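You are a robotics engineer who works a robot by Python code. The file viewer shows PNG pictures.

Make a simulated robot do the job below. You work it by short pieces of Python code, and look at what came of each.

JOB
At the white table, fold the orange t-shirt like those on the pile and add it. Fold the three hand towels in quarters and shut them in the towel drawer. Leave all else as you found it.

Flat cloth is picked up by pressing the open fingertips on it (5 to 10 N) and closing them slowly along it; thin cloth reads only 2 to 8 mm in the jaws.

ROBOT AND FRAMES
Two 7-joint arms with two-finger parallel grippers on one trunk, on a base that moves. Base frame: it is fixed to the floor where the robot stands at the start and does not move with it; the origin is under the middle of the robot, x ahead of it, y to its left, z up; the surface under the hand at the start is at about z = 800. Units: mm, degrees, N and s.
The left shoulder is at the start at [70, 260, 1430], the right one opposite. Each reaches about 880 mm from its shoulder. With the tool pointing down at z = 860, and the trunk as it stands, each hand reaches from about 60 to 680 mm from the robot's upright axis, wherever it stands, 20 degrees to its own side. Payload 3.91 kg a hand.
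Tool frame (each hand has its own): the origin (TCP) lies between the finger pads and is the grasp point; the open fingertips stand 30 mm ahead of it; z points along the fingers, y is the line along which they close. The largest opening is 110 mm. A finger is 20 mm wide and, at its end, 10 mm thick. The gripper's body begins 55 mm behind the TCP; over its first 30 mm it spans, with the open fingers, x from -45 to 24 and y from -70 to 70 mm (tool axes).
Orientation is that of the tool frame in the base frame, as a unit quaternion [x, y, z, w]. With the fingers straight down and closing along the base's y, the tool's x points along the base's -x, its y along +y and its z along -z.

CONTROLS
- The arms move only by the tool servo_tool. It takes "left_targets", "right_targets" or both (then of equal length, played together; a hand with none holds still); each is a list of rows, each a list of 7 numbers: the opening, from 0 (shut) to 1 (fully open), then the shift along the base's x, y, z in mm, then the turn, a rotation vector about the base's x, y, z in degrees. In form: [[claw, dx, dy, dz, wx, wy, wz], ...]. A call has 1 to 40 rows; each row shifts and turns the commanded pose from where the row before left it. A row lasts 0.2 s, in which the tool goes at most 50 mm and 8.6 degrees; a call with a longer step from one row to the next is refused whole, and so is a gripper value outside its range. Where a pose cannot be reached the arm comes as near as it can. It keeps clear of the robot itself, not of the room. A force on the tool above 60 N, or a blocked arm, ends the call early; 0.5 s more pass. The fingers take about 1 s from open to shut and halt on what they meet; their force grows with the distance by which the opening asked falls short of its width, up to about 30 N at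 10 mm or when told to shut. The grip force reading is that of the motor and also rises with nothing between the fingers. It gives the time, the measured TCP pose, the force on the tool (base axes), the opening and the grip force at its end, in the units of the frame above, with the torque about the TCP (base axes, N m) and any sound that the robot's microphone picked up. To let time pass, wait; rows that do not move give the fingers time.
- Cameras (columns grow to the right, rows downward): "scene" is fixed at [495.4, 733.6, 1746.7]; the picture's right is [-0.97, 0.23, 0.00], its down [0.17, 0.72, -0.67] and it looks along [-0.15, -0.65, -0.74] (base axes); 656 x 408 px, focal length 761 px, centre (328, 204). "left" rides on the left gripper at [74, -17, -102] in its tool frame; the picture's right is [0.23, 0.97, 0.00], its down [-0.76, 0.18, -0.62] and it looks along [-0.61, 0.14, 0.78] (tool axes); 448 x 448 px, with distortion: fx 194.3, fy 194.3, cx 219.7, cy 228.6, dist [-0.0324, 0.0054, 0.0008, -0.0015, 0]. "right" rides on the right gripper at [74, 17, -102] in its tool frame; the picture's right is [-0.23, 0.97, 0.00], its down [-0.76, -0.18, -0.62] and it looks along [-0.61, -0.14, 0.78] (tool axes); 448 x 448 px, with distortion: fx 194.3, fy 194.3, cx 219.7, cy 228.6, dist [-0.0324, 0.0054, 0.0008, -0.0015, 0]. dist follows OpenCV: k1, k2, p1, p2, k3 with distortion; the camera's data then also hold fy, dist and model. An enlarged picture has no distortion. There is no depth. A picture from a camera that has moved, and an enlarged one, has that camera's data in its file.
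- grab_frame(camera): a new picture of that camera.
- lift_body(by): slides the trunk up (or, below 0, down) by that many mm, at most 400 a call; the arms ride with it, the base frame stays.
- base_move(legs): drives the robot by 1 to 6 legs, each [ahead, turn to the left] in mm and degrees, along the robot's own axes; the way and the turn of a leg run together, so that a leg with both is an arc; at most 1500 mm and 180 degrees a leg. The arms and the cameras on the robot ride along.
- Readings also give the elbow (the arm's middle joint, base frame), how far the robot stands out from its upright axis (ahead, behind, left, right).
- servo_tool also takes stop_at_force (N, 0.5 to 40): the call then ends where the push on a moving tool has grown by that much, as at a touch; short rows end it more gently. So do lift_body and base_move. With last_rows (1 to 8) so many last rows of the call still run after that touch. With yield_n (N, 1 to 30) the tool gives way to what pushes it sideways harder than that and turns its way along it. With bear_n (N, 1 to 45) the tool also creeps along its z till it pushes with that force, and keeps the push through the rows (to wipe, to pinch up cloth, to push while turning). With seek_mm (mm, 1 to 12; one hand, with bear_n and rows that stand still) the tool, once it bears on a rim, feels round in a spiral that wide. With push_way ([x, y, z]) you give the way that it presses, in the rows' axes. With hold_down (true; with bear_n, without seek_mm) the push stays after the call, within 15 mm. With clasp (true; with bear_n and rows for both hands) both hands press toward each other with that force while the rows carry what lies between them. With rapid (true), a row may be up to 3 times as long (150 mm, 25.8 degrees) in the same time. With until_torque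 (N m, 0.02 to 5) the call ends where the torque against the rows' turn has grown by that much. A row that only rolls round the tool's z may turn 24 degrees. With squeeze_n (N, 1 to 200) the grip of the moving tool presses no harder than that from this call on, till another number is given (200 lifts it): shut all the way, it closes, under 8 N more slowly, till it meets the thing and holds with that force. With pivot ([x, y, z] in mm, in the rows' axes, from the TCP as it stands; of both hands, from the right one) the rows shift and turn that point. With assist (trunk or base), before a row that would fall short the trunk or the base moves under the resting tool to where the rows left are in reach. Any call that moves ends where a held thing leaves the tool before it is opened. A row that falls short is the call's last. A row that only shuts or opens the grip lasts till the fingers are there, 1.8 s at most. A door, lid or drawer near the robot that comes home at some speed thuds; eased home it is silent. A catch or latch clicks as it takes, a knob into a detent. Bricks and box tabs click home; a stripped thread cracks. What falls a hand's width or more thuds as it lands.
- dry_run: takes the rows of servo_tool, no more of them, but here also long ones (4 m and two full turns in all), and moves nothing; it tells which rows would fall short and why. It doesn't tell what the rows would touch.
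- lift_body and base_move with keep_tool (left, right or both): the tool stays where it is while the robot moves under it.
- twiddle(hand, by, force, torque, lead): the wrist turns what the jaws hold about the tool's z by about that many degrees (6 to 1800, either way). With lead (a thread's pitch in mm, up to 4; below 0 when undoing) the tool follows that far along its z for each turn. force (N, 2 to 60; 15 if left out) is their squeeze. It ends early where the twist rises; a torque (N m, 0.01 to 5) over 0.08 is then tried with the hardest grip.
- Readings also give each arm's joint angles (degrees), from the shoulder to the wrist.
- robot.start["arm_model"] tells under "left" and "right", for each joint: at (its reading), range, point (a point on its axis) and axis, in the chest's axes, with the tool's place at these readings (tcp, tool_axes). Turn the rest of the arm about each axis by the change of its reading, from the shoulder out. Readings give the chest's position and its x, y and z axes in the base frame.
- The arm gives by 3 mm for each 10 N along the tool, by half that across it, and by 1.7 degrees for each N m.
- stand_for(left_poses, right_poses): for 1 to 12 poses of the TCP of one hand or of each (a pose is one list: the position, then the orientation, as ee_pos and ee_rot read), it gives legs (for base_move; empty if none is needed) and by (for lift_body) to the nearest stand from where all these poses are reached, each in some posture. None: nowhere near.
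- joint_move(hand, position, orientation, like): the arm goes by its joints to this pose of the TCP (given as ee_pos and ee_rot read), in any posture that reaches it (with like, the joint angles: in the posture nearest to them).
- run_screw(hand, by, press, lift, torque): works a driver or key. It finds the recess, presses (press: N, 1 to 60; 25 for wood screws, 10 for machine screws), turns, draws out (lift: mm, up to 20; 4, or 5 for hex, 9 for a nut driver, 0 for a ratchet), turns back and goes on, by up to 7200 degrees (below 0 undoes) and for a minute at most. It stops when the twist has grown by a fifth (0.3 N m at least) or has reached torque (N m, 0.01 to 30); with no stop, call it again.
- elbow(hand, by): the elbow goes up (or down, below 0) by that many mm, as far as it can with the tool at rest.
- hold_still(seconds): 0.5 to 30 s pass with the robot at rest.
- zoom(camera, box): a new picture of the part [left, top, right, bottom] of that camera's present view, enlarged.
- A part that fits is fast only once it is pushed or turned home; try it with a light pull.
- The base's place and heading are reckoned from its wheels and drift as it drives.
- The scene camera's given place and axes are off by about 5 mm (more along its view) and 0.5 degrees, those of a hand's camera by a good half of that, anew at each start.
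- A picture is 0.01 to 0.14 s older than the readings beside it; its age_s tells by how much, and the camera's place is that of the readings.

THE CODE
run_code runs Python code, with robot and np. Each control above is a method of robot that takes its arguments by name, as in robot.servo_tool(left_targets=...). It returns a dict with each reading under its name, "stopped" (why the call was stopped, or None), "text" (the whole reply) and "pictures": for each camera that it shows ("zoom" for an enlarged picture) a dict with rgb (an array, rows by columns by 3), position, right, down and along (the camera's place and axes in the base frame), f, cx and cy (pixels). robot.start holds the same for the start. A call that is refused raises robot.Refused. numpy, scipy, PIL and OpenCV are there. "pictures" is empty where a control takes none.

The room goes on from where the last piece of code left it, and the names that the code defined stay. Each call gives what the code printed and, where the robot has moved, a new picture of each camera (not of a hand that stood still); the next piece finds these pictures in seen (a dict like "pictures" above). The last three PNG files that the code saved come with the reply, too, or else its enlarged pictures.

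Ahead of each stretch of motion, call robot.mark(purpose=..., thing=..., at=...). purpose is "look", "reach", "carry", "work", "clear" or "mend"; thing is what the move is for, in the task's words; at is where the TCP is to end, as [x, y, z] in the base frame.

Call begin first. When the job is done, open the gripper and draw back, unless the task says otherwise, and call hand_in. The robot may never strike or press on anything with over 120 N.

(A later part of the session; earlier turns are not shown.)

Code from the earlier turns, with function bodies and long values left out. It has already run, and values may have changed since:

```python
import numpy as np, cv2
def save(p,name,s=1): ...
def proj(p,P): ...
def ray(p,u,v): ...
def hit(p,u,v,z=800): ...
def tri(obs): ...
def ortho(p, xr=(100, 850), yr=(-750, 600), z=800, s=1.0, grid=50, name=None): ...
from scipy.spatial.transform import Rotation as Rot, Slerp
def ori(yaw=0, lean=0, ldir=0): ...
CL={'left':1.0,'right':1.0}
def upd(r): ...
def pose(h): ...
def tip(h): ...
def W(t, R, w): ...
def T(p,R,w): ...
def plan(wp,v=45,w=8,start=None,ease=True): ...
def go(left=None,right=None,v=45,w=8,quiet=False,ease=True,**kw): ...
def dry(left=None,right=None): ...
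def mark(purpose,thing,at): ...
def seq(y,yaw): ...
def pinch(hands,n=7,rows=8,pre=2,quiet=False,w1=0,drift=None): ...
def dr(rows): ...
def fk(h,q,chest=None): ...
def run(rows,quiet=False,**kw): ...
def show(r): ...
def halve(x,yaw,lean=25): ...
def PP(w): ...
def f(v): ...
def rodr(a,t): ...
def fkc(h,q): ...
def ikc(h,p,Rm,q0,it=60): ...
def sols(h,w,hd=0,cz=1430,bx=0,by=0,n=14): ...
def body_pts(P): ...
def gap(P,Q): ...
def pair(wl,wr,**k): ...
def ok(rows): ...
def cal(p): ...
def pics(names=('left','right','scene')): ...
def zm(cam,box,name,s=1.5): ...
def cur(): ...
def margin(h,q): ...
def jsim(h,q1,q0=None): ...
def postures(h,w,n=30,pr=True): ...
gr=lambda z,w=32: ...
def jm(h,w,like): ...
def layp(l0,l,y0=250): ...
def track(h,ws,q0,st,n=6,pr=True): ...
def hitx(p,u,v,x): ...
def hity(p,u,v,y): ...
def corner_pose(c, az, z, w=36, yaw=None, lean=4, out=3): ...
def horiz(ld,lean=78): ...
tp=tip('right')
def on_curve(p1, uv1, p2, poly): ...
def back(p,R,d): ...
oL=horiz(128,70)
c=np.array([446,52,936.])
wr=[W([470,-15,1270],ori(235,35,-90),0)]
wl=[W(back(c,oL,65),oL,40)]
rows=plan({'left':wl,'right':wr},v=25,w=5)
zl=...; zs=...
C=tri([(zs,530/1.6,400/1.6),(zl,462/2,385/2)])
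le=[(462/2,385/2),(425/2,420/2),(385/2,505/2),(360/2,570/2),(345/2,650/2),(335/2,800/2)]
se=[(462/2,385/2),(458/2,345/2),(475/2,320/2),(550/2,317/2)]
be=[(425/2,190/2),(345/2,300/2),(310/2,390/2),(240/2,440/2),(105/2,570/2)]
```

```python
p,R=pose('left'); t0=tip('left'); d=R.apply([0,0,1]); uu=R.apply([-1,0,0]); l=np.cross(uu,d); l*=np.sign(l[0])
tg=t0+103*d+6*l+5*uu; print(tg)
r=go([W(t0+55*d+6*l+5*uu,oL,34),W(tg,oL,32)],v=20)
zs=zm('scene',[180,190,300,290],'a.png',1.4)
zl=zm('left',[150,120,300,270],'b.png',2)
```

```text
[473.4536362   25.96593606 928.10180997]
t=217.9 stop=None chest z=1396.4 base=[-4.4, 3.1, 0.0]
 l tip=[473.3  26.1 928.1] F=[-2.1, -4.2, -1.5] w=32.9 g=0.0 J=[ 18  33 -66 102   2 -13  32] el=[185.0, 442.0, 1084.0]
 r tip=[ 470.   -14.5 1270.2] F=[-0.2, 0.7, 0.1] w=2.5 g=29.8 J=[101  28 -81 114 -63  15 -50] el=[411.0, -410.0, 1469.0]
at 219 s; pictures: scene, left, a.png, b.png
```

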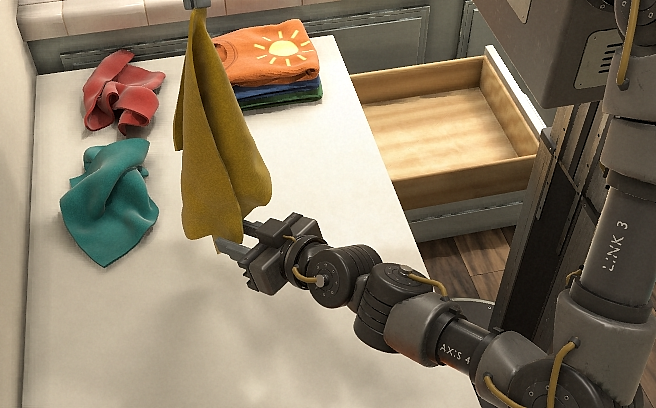

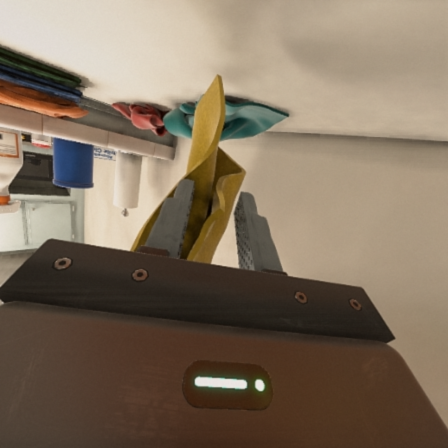

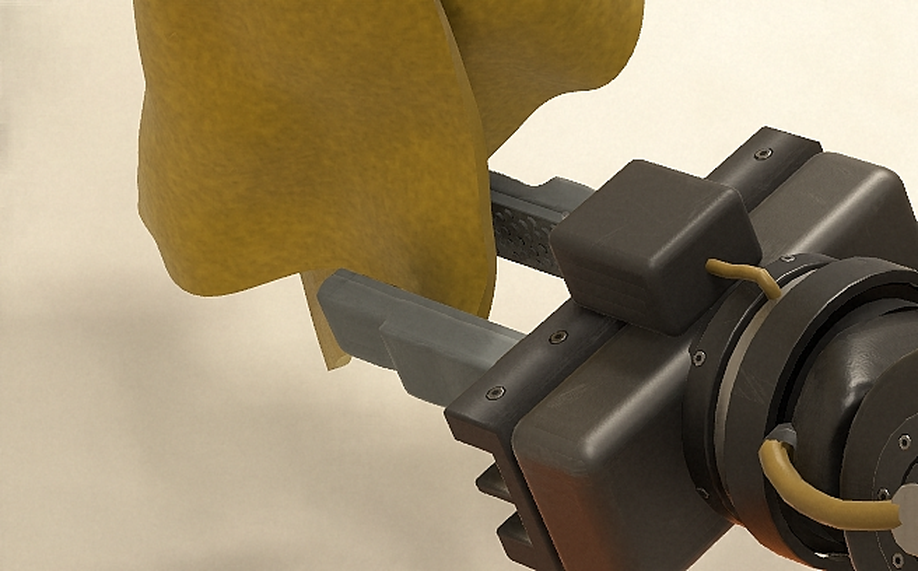

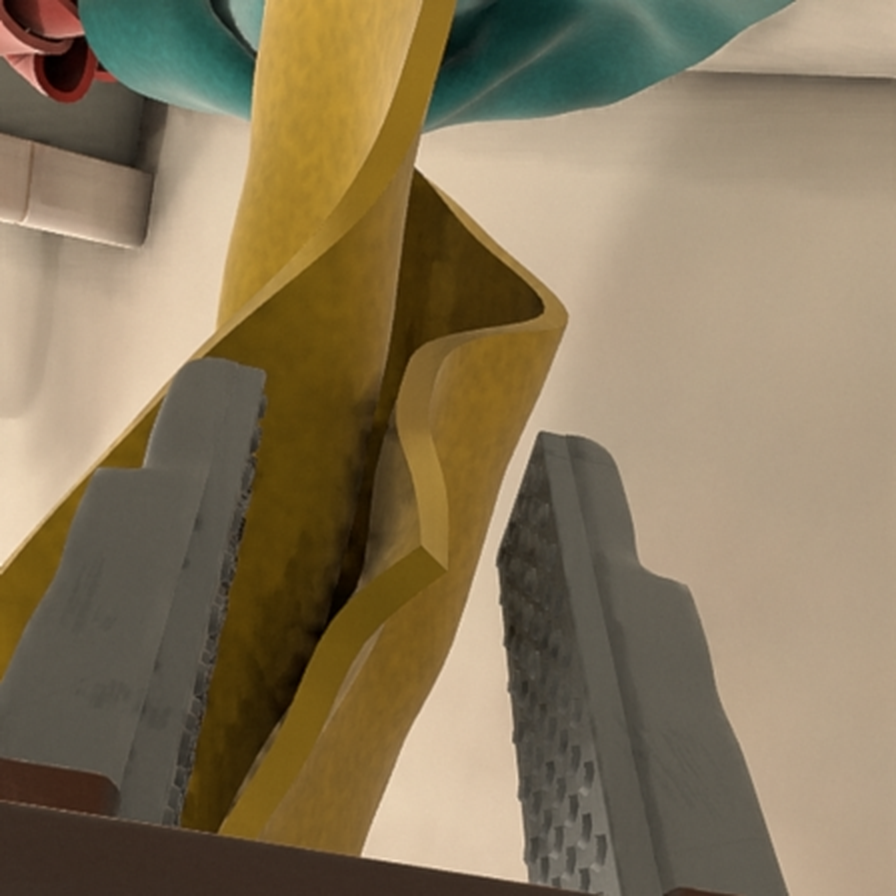

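```python
r=run({'left':[[0,0,0,0,0,0,0]]*2})
wr=[W([460,-60,1250],ori(250,40,-90),0),W([430,-145,1170],ori(270,45,-90),0),W([385,-183,1090],ori(270,45,-90),0)]
wl=[W([462,105,1035],ori(-70,50,110),0),W([425,138,1085],ori(-86,25,94),0),W([385,140,1090],ori(-90,10,90),0)]
rows=plan({'left':wl,'right':wr},v=28,w=6)
if dr(rows):
    mark('work','yellow hand towel',[385,145,1120])
    r=run(rows)
    zs=zm('scene',[150,0,400,330],'a.png',1.6)
```

```text
t=221.8 stop=None chest z=1396.4 base=[-4.4, 3.1, 0.0]
 l tip=[473.8  25.6 927.6] F=[-2.2, -4.2, -1.5] w=3.1 g=30.4 J=[ 18  33 -66 102   2 -13  32] el=[185.0, 442.0, 1084.0]
 r tip=[ 470.   -14.6 1270.2] F=[-0.1, 0.4, 0.1] w=2.5 g=29.9 J=[101  28 -81 114 -63  15 -50] el=[411.0, -410.0, 1469.0]
   left_mean force : [-2.18, -4.19, -1.41]
   right_mean force : [-0.18, 0.45, 0.03]
DRY: every row is in reach
t=225.6 stop=None chest z=1396.6 base=[-4.4, 3.1, 0.0]
 l tip=[ 385.2  141.2 1090. ] F=[-0.2, -0.2, -0.4] w=2.9 g=29.8 J=[ 92  30 -96 133 -75  -5 102] el=[412.0, 425.0, 1403.0]
 r tip=[ 384.7 -182.7 1089.7] F=[-0.6, 0.8, 0.6] w=2.5 g=29.9 J=[  73   64  -90  129  -43    7 -119] el=[255.0, -587.0, 1340.0]
at 226 s; pictures: scene, right, left, a.png
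```

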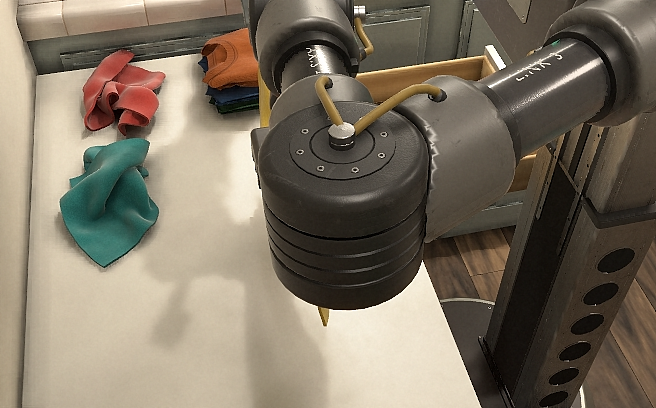

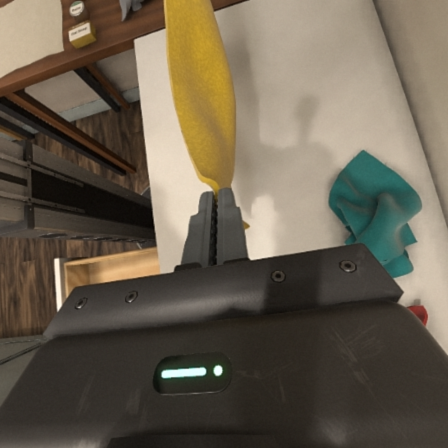

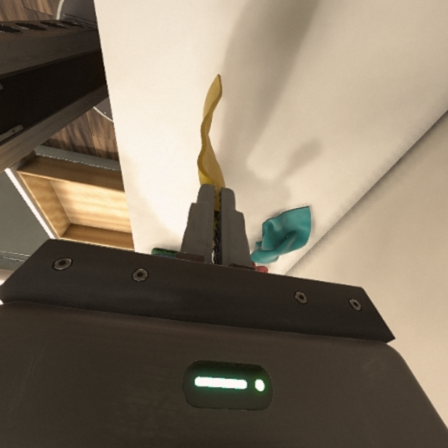

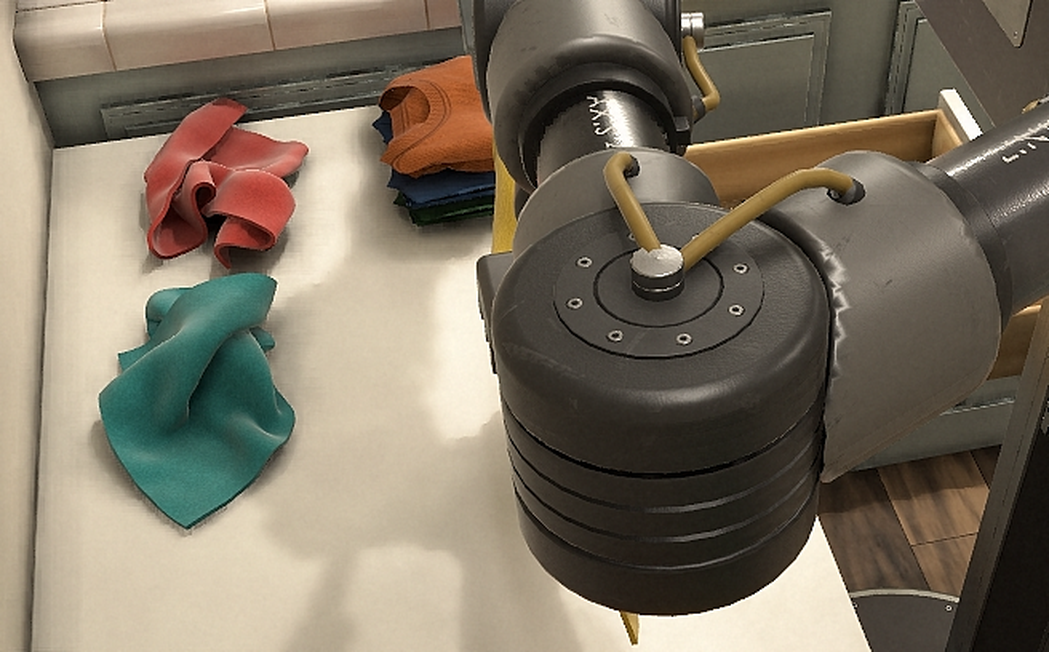

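```python
PT=pics()
print(tri([(PT['scene'],326,326),(PT['left'],219,75)]))
zr=zm('right',[130,0,300,260],'b.png',2)
print(hitx(PT['right'],249,226,400),hit(PT['right'],249,226,860))
```

```text
(array([368.5, 179.7, 884.1]), [1.4, 1.4])
[ 400.  -334.3 2189.9] [ 403.6 -182.8  860. ]
at 228 s; pictures: b.png
```

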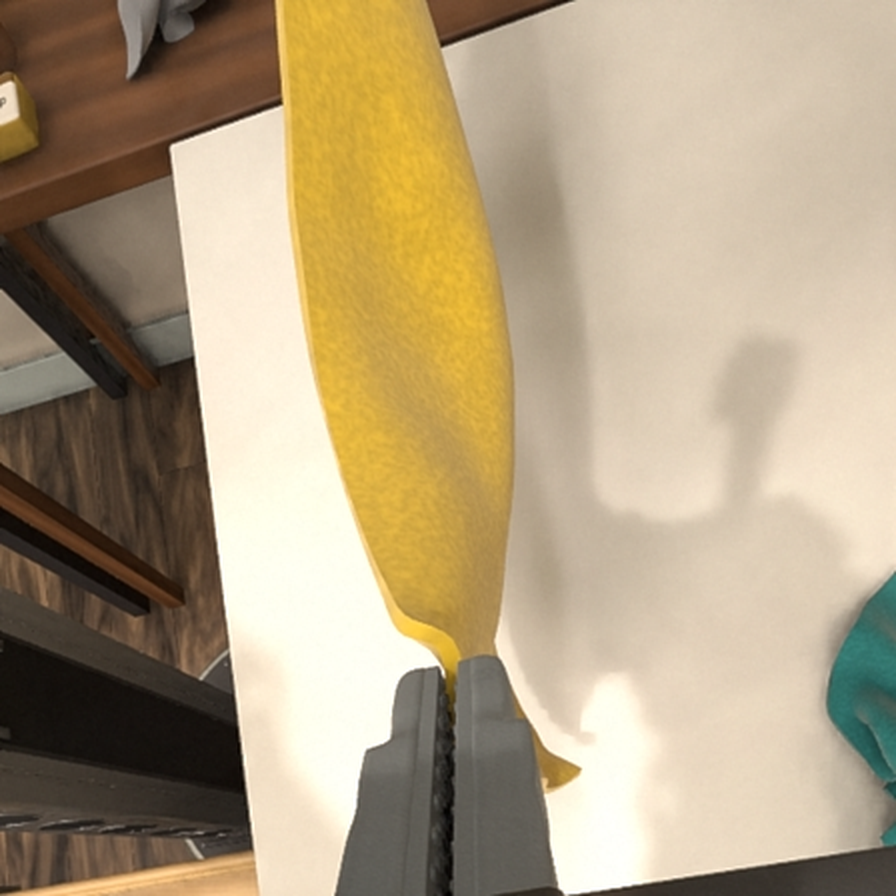

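```python
def rolly(R,phi): return Rot.from_euler('y',-phi,degrees=True)*R   # phi>0: body leans toward me
OL=ori(-90,8,90); OR=ori(270,38,-90)
def both(pts,yl,yr,OL=OL,OR=OR,w=0):
    return {'left':[W([x,yl,z],rolly(OL,f),w) for x,z,f in pts],'right':[W([x,yr,z],rolly(OR,f),w) for x,z,f in pts]}
p1=[(378,1025,0),(400,992,-3),(470,925,-5),(520,885,0)]
p2=[(495,890,12),(452,872,24),(412,826,33)]
print(ok(plan(both(p1+p2,147,-189),v=25)))
rows=plan(both(p1,147,-189),v=25)
if dr(rows):
    r=run(rows)
    PT=pics()
    a=ortho(PT['scene'],xr=(300,600),yr=(-260,220),s=1.3,z=804,grid=25);b=ortho(PT['left'],xr=(300,600),yr=(-260,220),s=1.3,z=804,grid=25);c=ortho(PT['right'],xr=(300,600),yr=(-260,220),s=1.3,z=804,grid=25)
    save(np.vstack([a,b,c]),'a.png')
```

```text
every row is in reach
DRY: every row is in reach
t=231.3 stop=None chest z=1397.1 base=[-4.4, 3.1, 0.0]
 l tip=[519.8 145.6 885.6] F=[-0.1, -0.5, -0.2] w=2.9 g=30.1 J=[  74   20 -110   81  -56   -7   60] el=[419.0, 365.0, 1290.0]
 r tip=[ 520.  -189.4  884.9] F=[-0.4, 0.9, 0.5] w=2.5 g=30.4 J=[  62   39  -98   78  -38   16 -144] el=[345.0, -475.0, 1248.0]
at 232 s; pictures: scene, right, left, a.png
```

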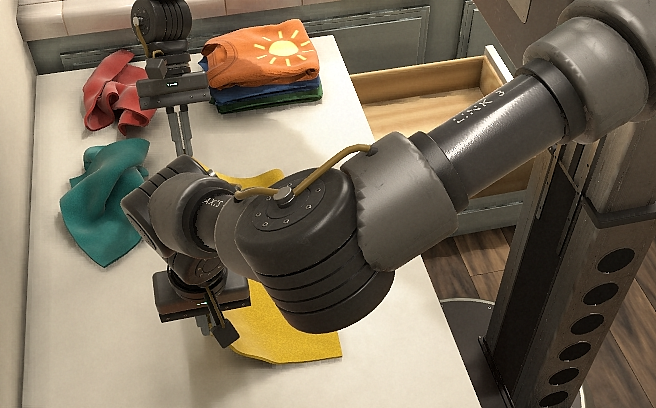

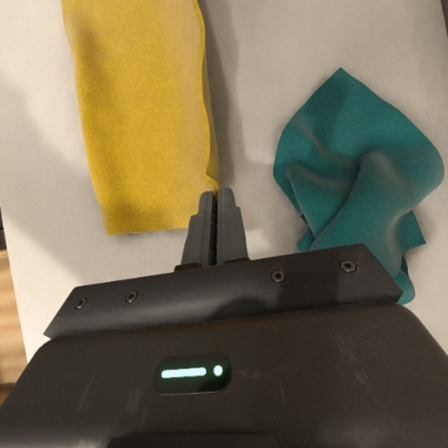

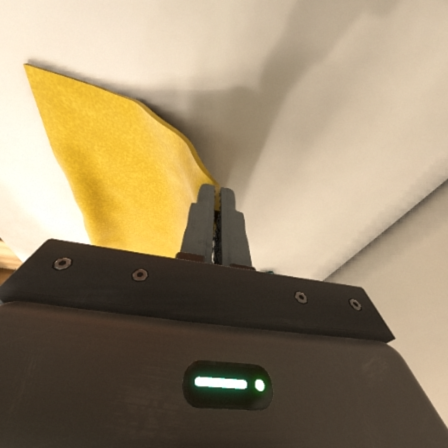

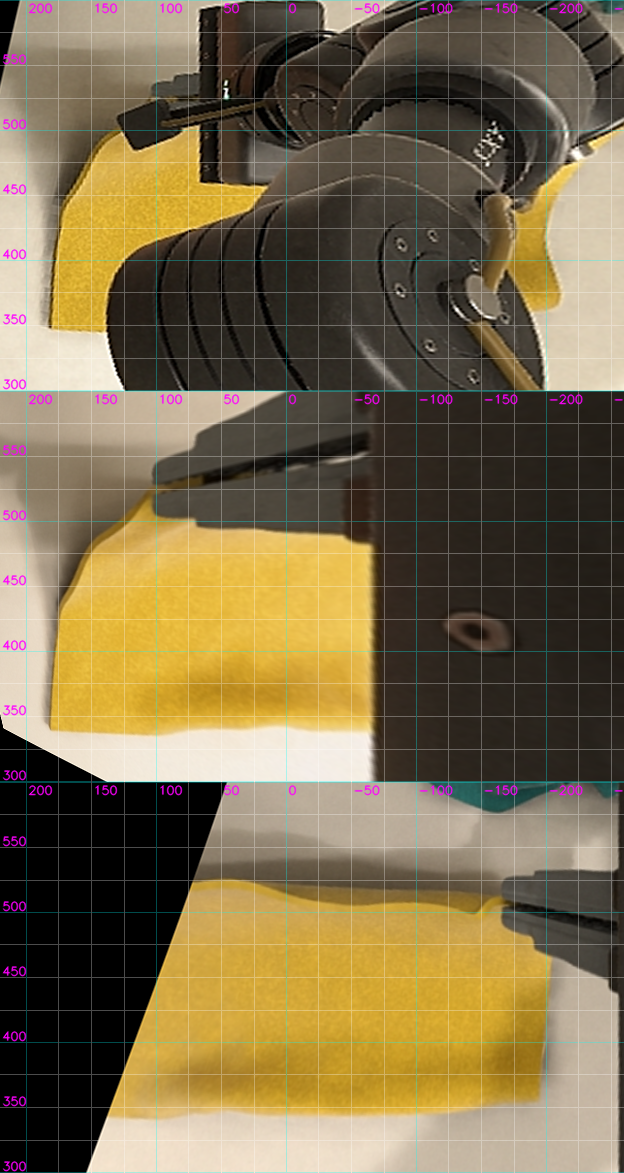

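```python
p2=[(478,897,10),(425,884,20),(385,852,29),(370,828,33)]
wp={'left':[W([x,y,z],rolly(OL,f),0) for (x,z,f),y in zip(p2,(152,158,162,163))],'right':[W([x+3,y,z],rolly(OR,f),0) for (x,z,f),y in zip(p2,(-188,-187,-187,-187))]}
rows=plan(wp,v=20)
def views(xr,yr,z=808,s=1.3,name='a.png',names=('scene','left','right')):
    P=pics(names); save(np.vstack([ortho(P[n],xr=xr,yr=yr,s=s,z=z,grid=25) for n in names]),name); return P
if dr(rows):
    r=run(rows)
    PT=views((280,520),(-260,220),s=1.8)
    zs=zm('scene',[190,150,400,380],'b.png',1.6)
```

```text
DRY: every row is in reach
t=234.9 stop=None chest z=1396.0 base=[-4.4, 3.1, 0.0]
 l tip=[369.3 162.9 827.4] F=[-0.6, -4.0, 0.3] w=2.9 g=29.8 J=[  57   28 -142  113   31  -69   15] el=[345.0, 420.0, 1188.0]
 r tip=[ 373.4 -187.   828. ] F=[-0.8, 2.5, 0.5] w=2.5 g=30.1 J=[  54   44 -140  103   35  -16 -172] el=[287.0, -509.0, 1209.0]
at 235 s; pictures: scene, right, left, a.png, b.png
```

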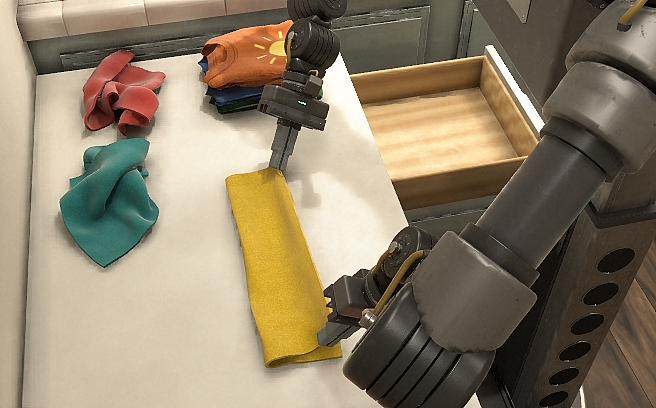

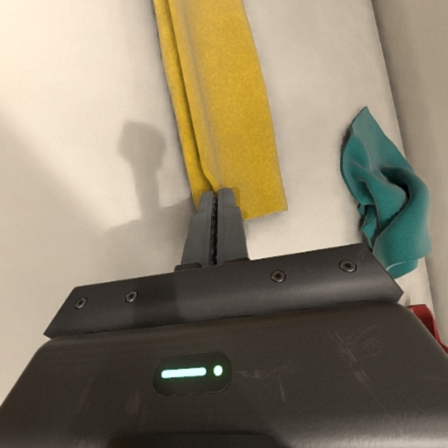

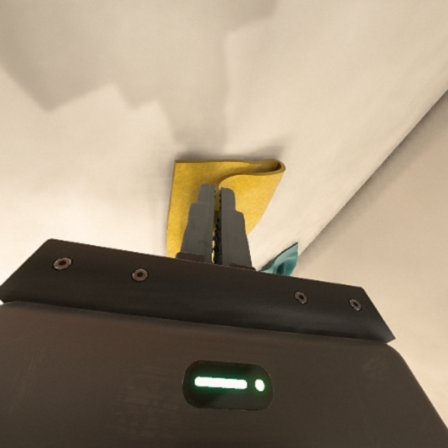

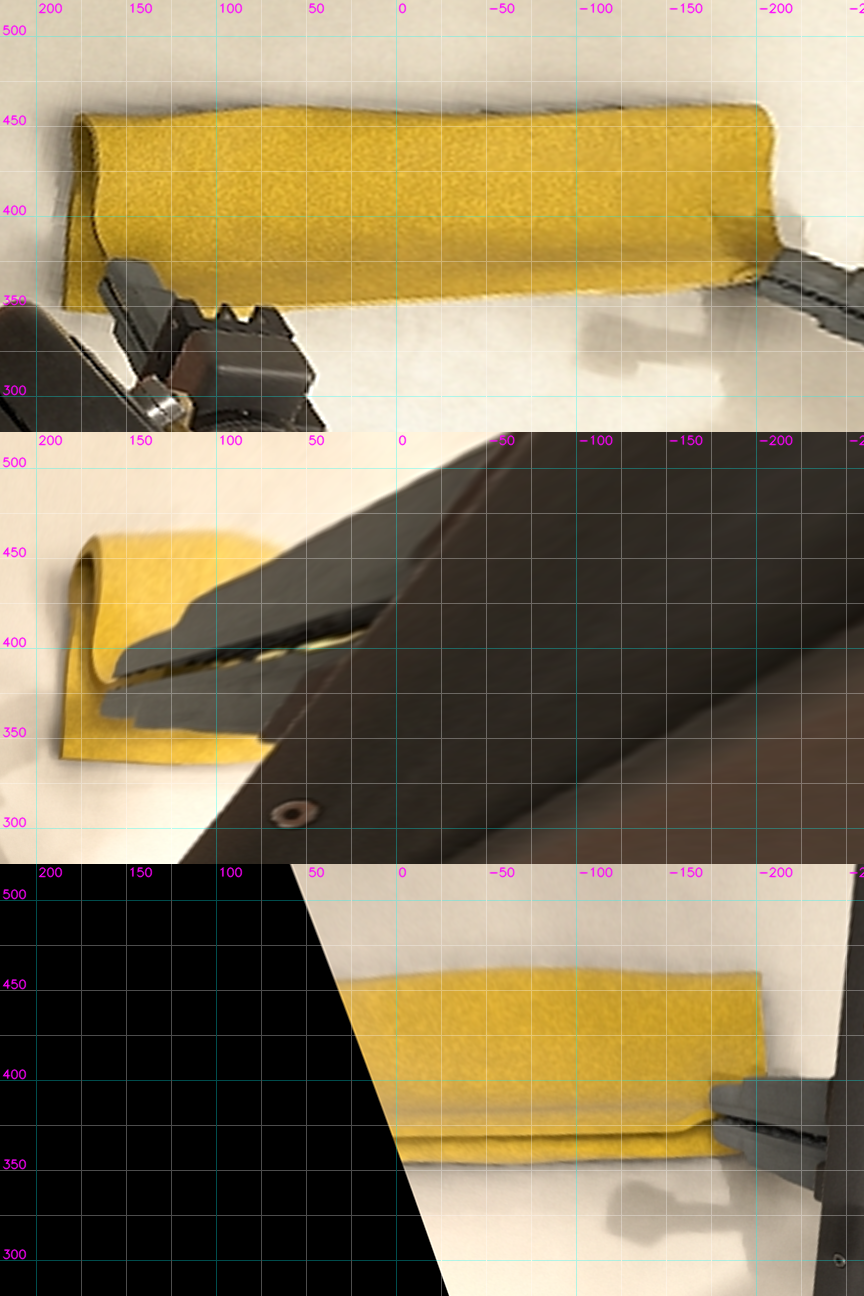

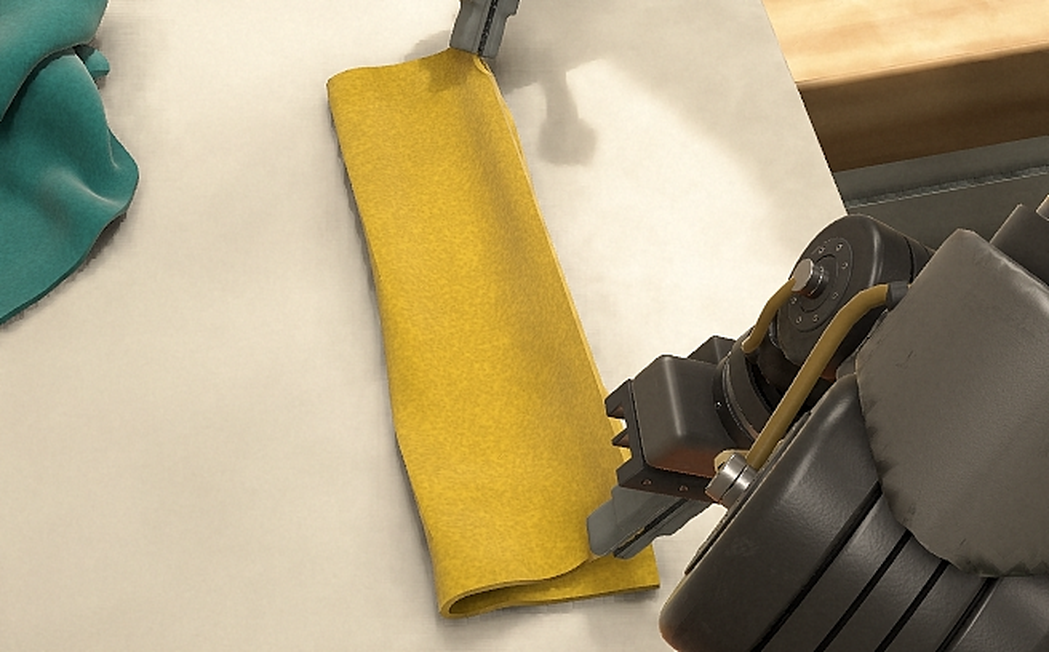

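```python
L1=rolly(OL,33);R1=rolly(OR,33)
wl=[W([367,165,826],L1,18),W([335,172,842],L1,22),W([310,200,880],rolly(OL,28),30)]
wr=[W([371,-187,828],rolly(OR,32),18),W([345,-200,843],rolly(OR,28),22),W([340,-200,880],rolly(ori(255,30,-90),18),30)]
rows=plan({'left':wl,'right':wr},v=25,ease=False)
if dr(rows):
    mark('clear','yellow hand towel',[300,205,905])
    r=run(rows,quiet=True)
    wl=[W([330,240,900],ori(-90,30,130),36),W([360,260,900],ori(-90,45,100),40)]
    wr=[W([375,-110,885],ori(215,18,-100),50),W([405,-12,855],ori(181,3,-90),64)]
    rows=plan({'left':wl,'right':wr},v=40)
    if dr(rows):
        mark('reach','yellow hand towel',[405,-10,838])
        r=run(rows)
        PT=views((300,500),(-240,220),s=2,names=('scene','right'))
```

```text
DRY: every row is in reach
DRY: every row is in reach
t=239.5 stop=None chest z=1397.4 base=[-4.4, 3.1, 0.0]
 l tip=[359.7 259.7 900.1] F=[-0.9, -1.8, -1.7] w=39.4 g=0.0 J=[  63   63 -122  108   -7    7   30] el=[236.0, 586.0, 1295.0]
 r tip=[404.6 -12.2 855.2] F=[-0.3, -0.1, 0.4] w=62.5 g=0.1 J=[  68    2 -112   87  -63  -20   -7] el=[418.0, -243.0, 1246.0]
at 240 s; pictures: scene, right, left, a.png
```

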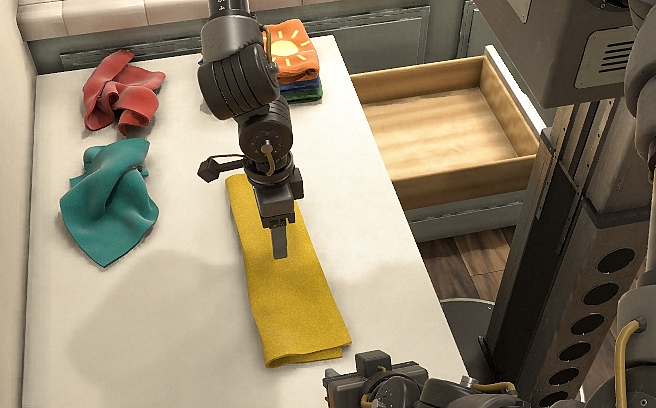

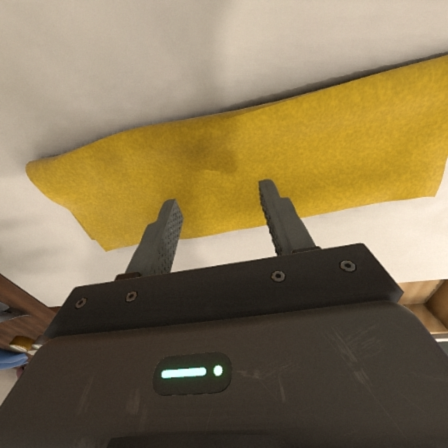

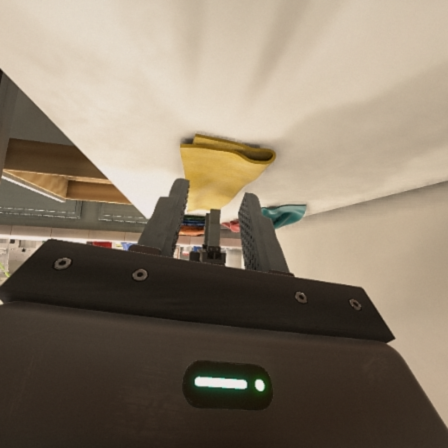

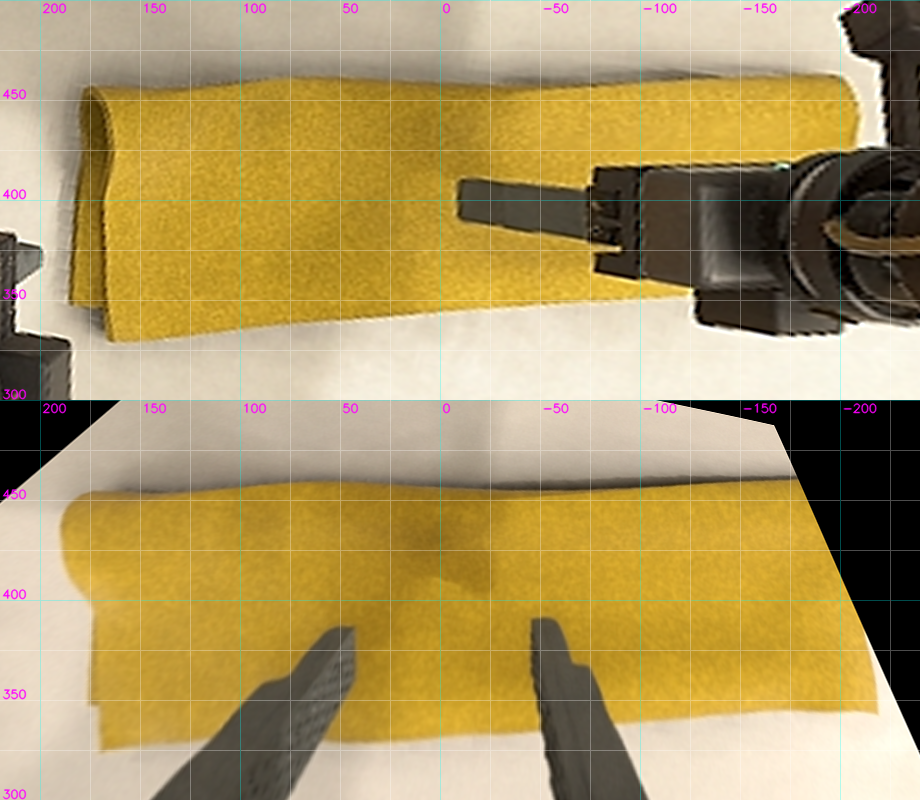

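```python
r=go(right=[W([405,-15,812],ori(181),62)],v=25,quiet=True)
c0=CL['right']; n=9; c1=16/110
rows={'right':[[c0,0,0,0,0,0,0]]*3+[[c0+(c1-c0)*(i+1)/n,0,0.02*(-1)**i,0,0,0,0.05*(-1)**i] for i in range(n)]}
r=run(rows,bear_n=9)
zs=zm('scene',[205,160,380,380],'a.png',1.6); zl=zm('left',[160,125,290,255],'b.png',1.6)
```

```text
t=245.3 stop=None chest z=1397.5 base=[-4.4, 3.1, 0.0]
 l tip=[359.  259.6 900.3] F=[-1.0, -1.9, -1.7] w=39.4 g=0.1 J=[  63   63 -122  108   -7    7   30] el=[236.0, 586.0, 1295.0]
 r tip=[405.6 -13.9 806.3] F=[-0.2, 0.2, 7.0] w=16.7 g=2.2 J=[  64   -2 -116   76  -60  -20  -12] el=[402.0, -219.0, 1218.0]
at 245 s; pictures: scene, right, a.png, b.png
```

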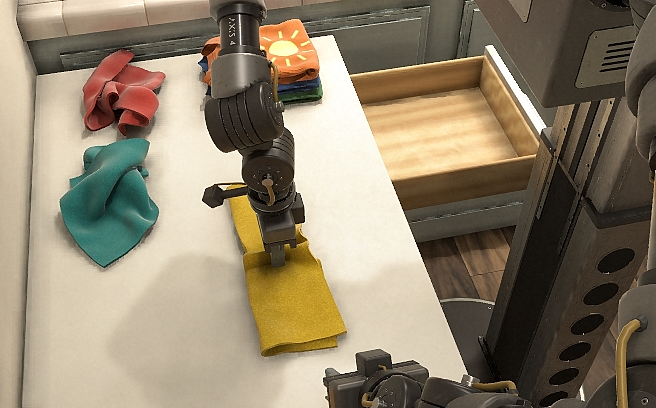

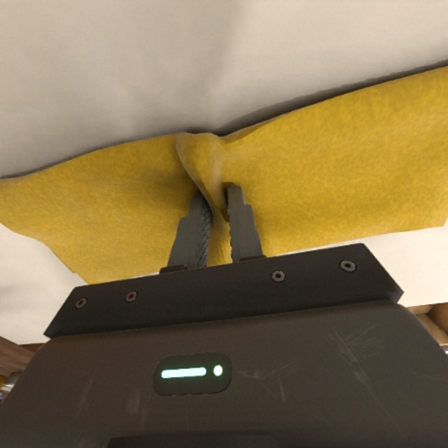

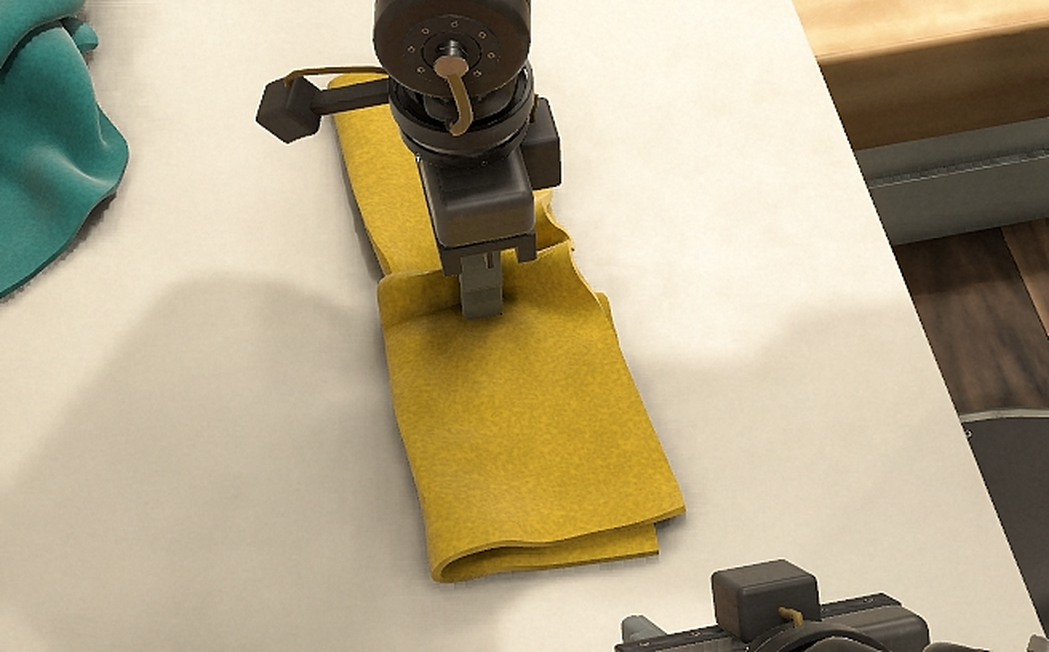

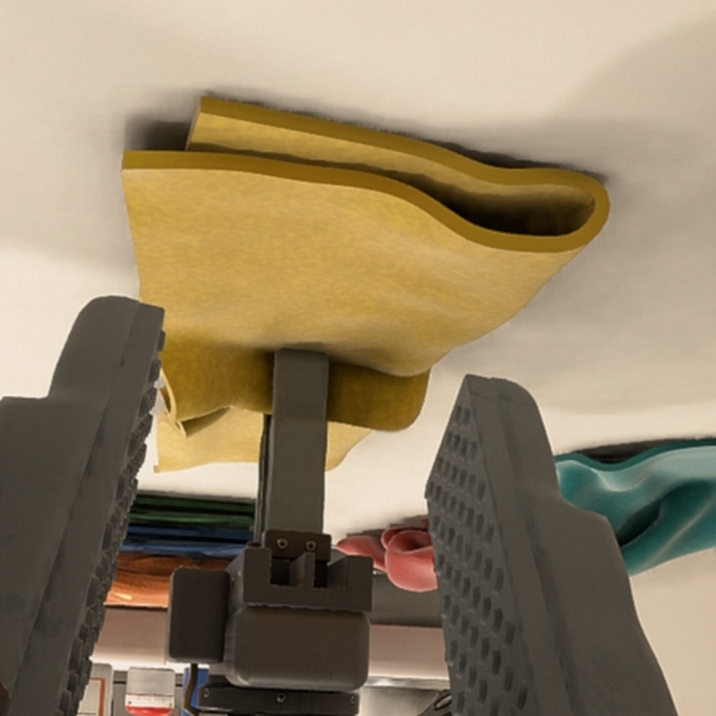

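```python
r=run({'right':[[12/110,0,0,2.5,0,0,0],[0,0,0,0,0,0,0],[0,0,0,0,0,0,0]]})
mark('work','yellow hand towel',[400,-60,1040])
rows=plan({'right':[W([405,-15,900],ori(181,3,-90),0),W([400,-40,1000],ori(181,8,-90),0)]},v=25)
if dr(rows):
    r=run(rows)
    zs=zm('scene',[190,100,380,330],'a.png',1.6); zr=zm('right',[130,60,330,270],'b.png',1.6)
```

```text
t=246.1 stop=None chest z=1397.4 base=[-4.4, 3.1, 0.0]
 l tip=[359.7 259.7 900.1] F=[-0.9, -1.8, -1.9] w=39.4 g=0.2 J=[  63   63 -122  108   -7    7   30] el=[236.0, 586.0, 1295.0]
 r tip=[405.5 -14.4 807. ] F=[0.8, 0.2, 4.5] w=8.3 g=24.2 J=[  64   -2 -115   77  -60  -20  -12] el=[402.0, -221.0, 1218.0]
   left_mean force : [-0.96, -1.75, -1.75]
   right_mean force : [1.1, 0.18, 4.52]
DRY: every row is in reach
t=248.3 stop=None chest z=1397.4 base=[-4.4, 3.1, 0.0]
 l tip=[359.6 259.5 900. ] F=[-0.9, -1.9, -1.7] w=39.4 g=0.0 J=[  63   63 -122  108   -7    7   30] el=[236.0, 586.0, 1295.0]
 r tip=[399.2 -40.7 998.2] F=[-0.3, 0.3, -0.2] w=7.9 g=23.8 J=[  84   11 -106  113  -69  -13    9] el=[444.0, -303.0, 1349.0]
at 249 s; pictures: scene, right, a.png, b.png
```

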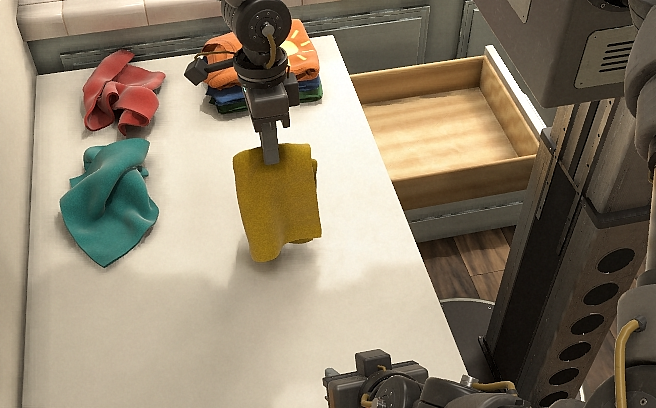

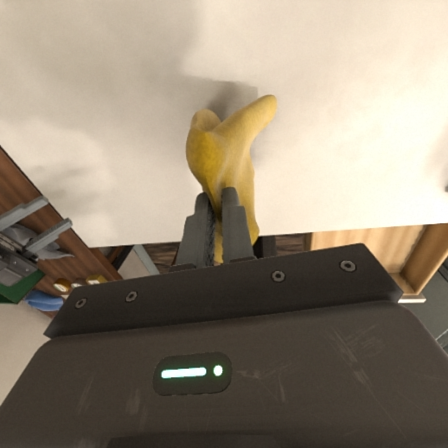

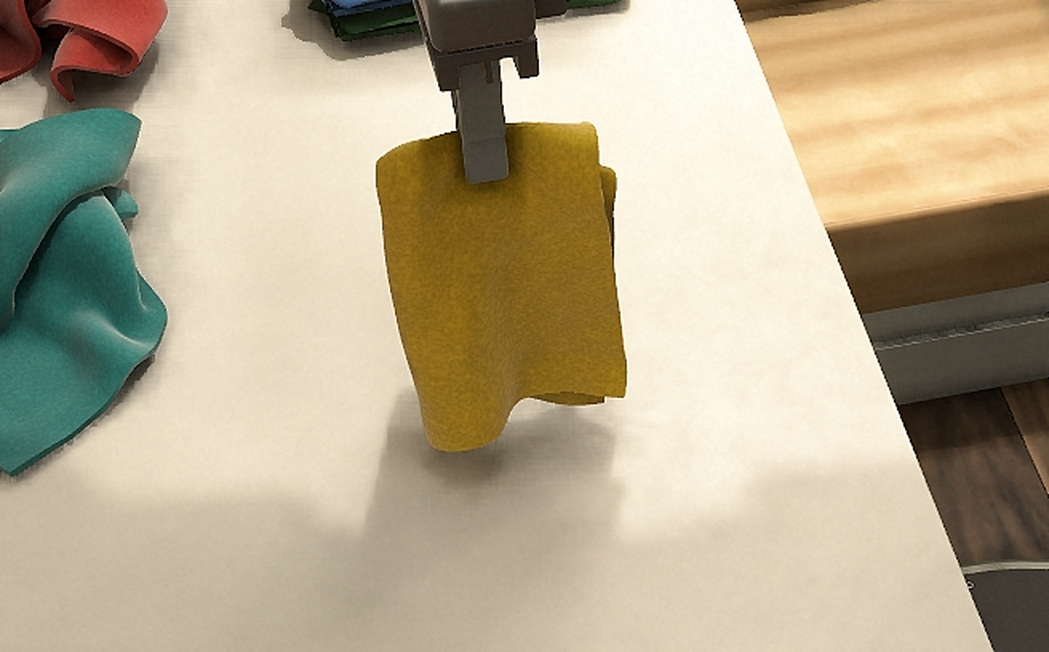

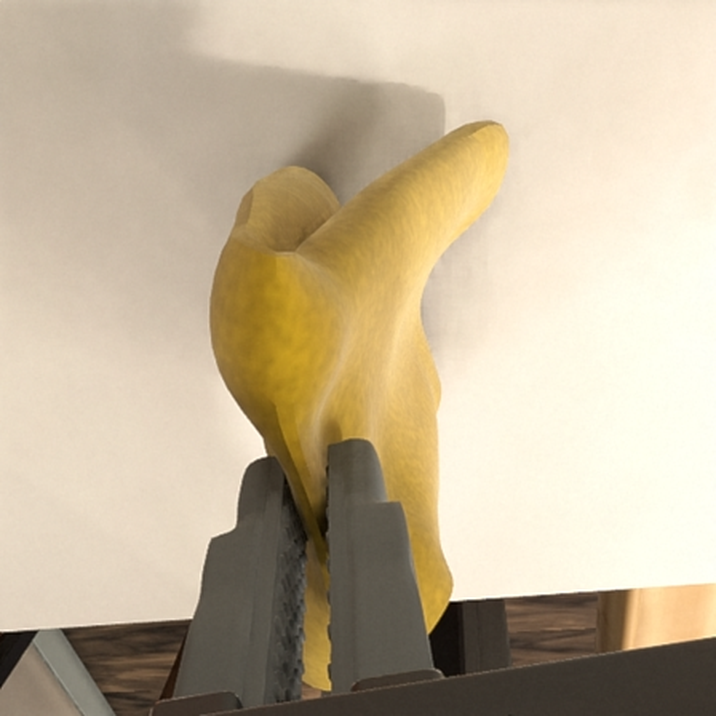

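```python
def carry_path(xc):
    return [W([340,-170,995],ori(140,28,-90),0),W([200,-270,985],ori(85,42,-95),0),W([xc+60,-265,930],ori(25,38,-92),0),W([xc,-228,865],ori(0,30,-90),0)]
def lay_path(xc,z0=677):
    return [W([xc,-232,z0+165],ori(0,28,-90),0),W([xc,-290,z0+110],ori(0,24,-90),0),W([xc,-350,z0+55],ori(0,20,-90),0),W([xc,-388,z0+22],ori(0,16,-90),0)]
t=ok(plan({'right':carry_path(-55)+lay_path(-55)},v=40)); print(t)
if t.startswith('every'):
    mark('carry','yellow hand towel',[-55,-396,728])
    r=go(right=carry_path(-55),v=35,w=7)
    zs=zm('scene',[370,20,570,220],'a.png',1.6)
```

```text
every row is in reach
t=257.6 stop=None chest z=1397.7 base=[-4.4, 3.1, 0.0]
 l tip=[359.8 259.3 899.9] F=[-0.9, -2.2, -1.6] w=39.4 g=0.1 J=[  63   63 -122  108   -6    7   30] el=[236.0, 586.0, 1295.0]
 r tip=[ -54.5 -227.5  864.8] F=[-0.4, 0.6, 0.2] w=7.6 g=22.3 J=[  -4   62 -119  126   37  -27   67] el=[40.0, -582.0, 1199.0]
at 258 s; pictures: scene, right, a.png
```

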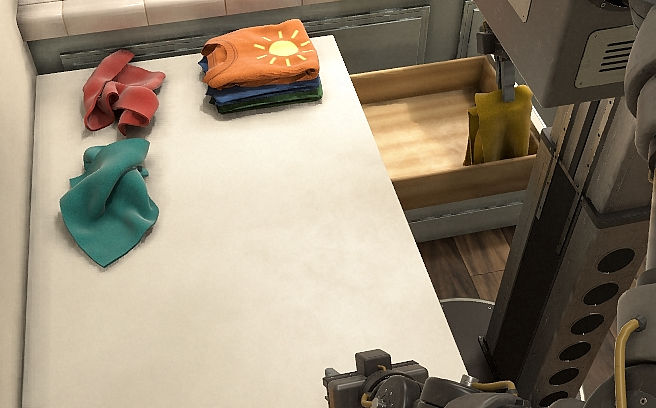

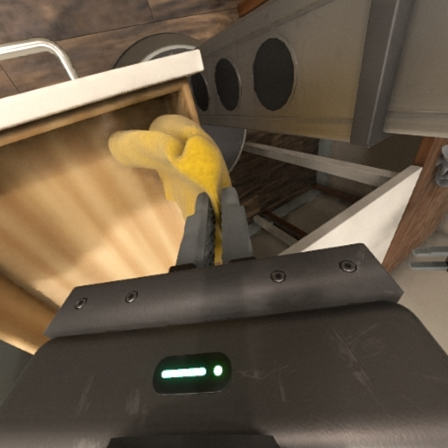

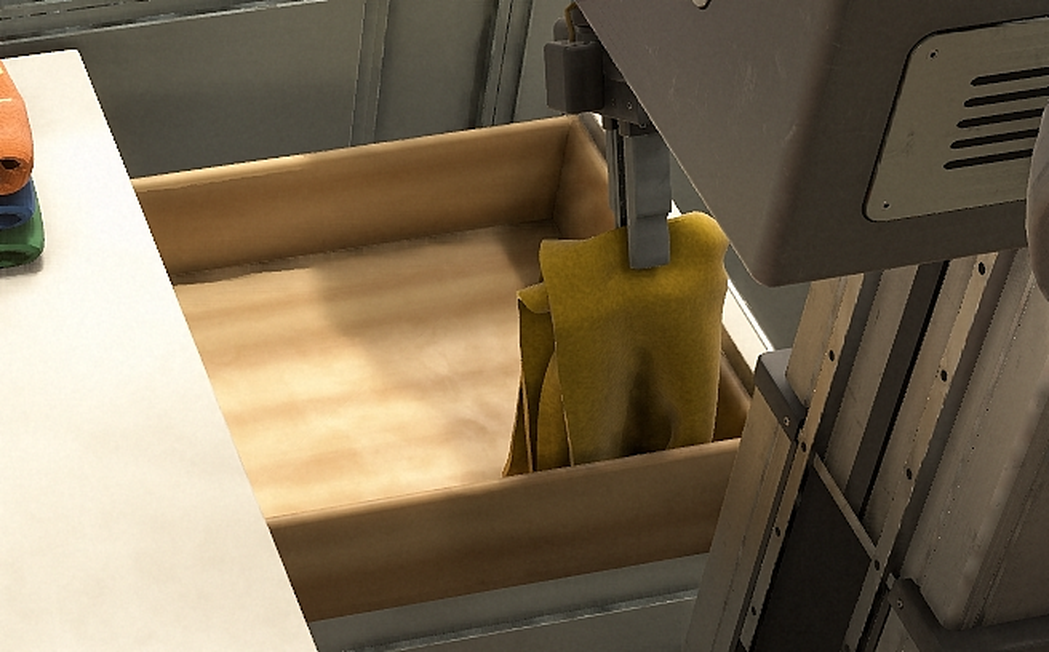

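```python
xc=-55
wr=[W([xc,-228,846],ori(0,29,-90),0),W([xc,-295,795],ori(0,25,-90),0),W([xc,-358,742],ori(0,20,-90),0),W([xc,-392,704],ori(0,15,-90),0)]
rows=plan({'right':wr},v=22)
if dr(rows):
    r=run(rows)
    zs=zm('scene',[400,50,560,200],'a.png',1.6); zr=zm('right',[150,20,448,290],'b.png',1.8)
```

```text
DRY: every row is in reach
t=261.5 stop=None chest z=1397.6 base=[-4.4, 3.1, 0.0]
 l tip=[359.5 259.5 900.2] F=[-1.1, -2.1, -1.6] w=39.4 g=0.1 J=[  63   63 -122  108   -6    7   30] el=[236.0, 586.0, 1295.0]
 r tip=[ -55.  -391.8  704.7] F=[-0.1, 0.8, 0.5] w=7.4 g=22.3 J=[  -1   58 -117   89   28  -16   90] el=[52.0, -568.0, 1176.0]
at 262 s; pictures: scene, right, a.png, b.png
```

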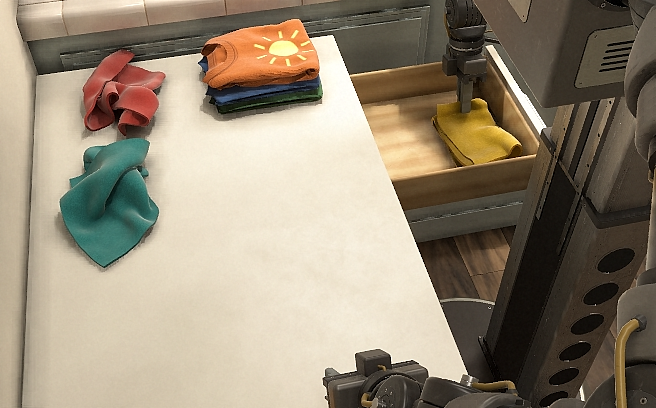

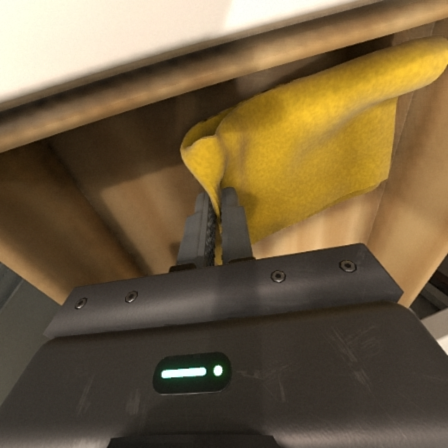

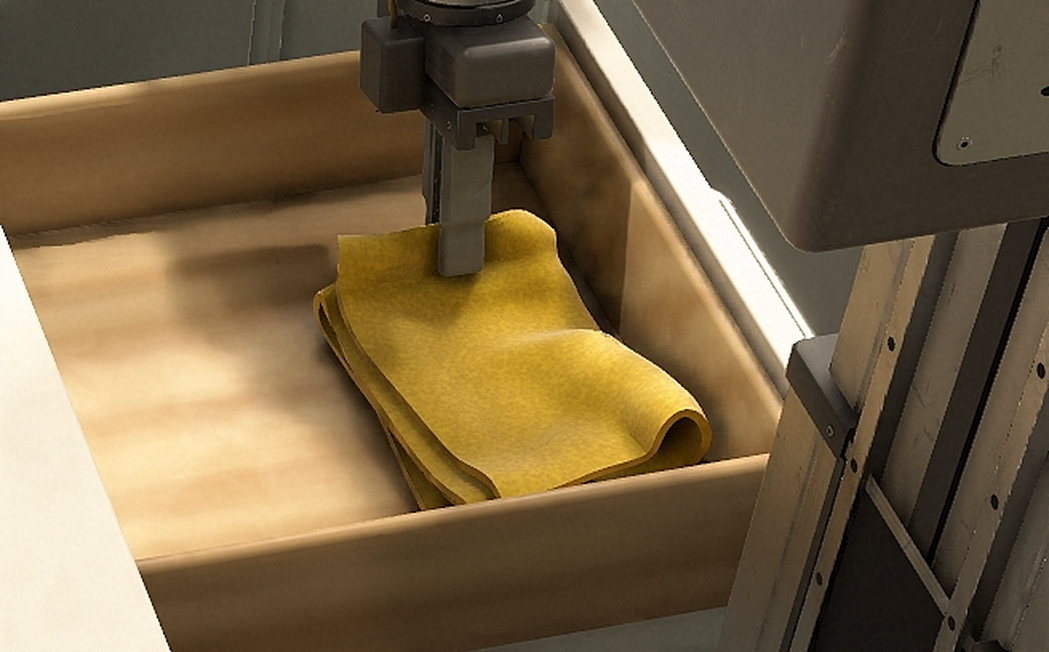

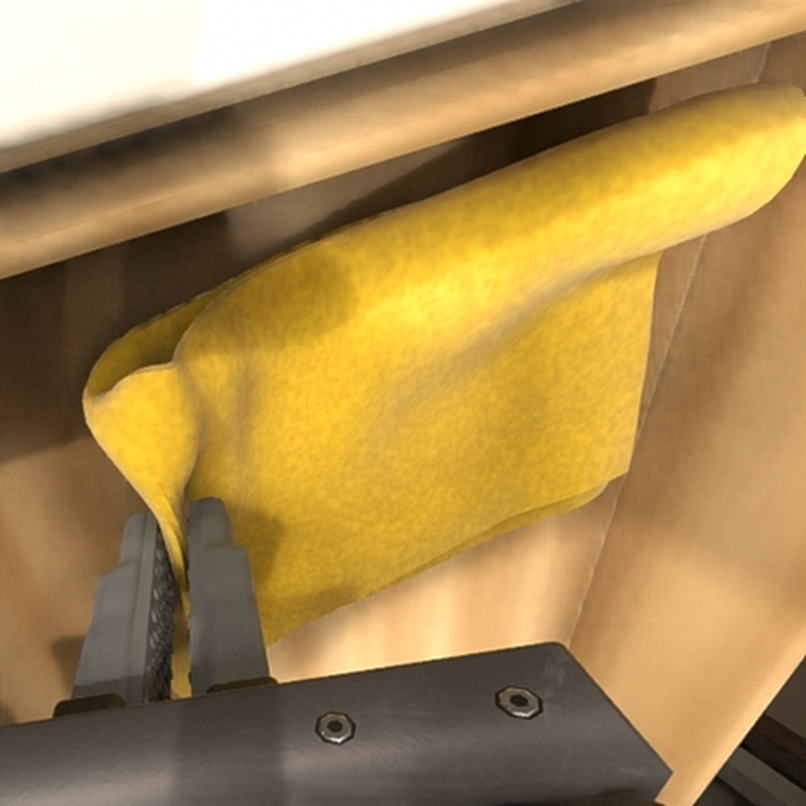

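```python
wr=[W([xc,-401,706],ori(0,12,-90),28),W([xc,-400,740],ori(0,12,-90),30),W([xc+20,-380,810],ori(10,14,-90),30)]
rows=plan({'right':wr},v=25,ease=False)
if dr(rows):
    mark('clear','yellow hand towel',[-35,-385,840])
    r=run(rows)
    zs=zm('scene',[400,50,560,200],'a.png',1.6); zr=zm('right',[150,20,448,290],'b.png',1.8)
    ts=zm('scene',[50,125,180,275],'c.png',1.7)
```

```text
DRY: every row is in reach
t=263.3 stop=None chest z=1397.9 base=[-4.4, 3.1, 0.0]
 l tip=[359.5 259.6 900. ] F=[-1.0, -1.8, -1.5] w=39.4 g=0.0 J=[  63   63 -122  108   -6    7   30] el=[236.0, 586.0, 1295.0]
 r tip=[ -35.1 -379.7  810. ] F=[-0.3, 0.4, 0.4] w=28.4 g=0.1 J=[   3   71 -120  114   30  -26   68] el=[62.0, -610.0, 1250.0]
at 263 s; pictures: scene, right, a.png, b.png, c.png
```

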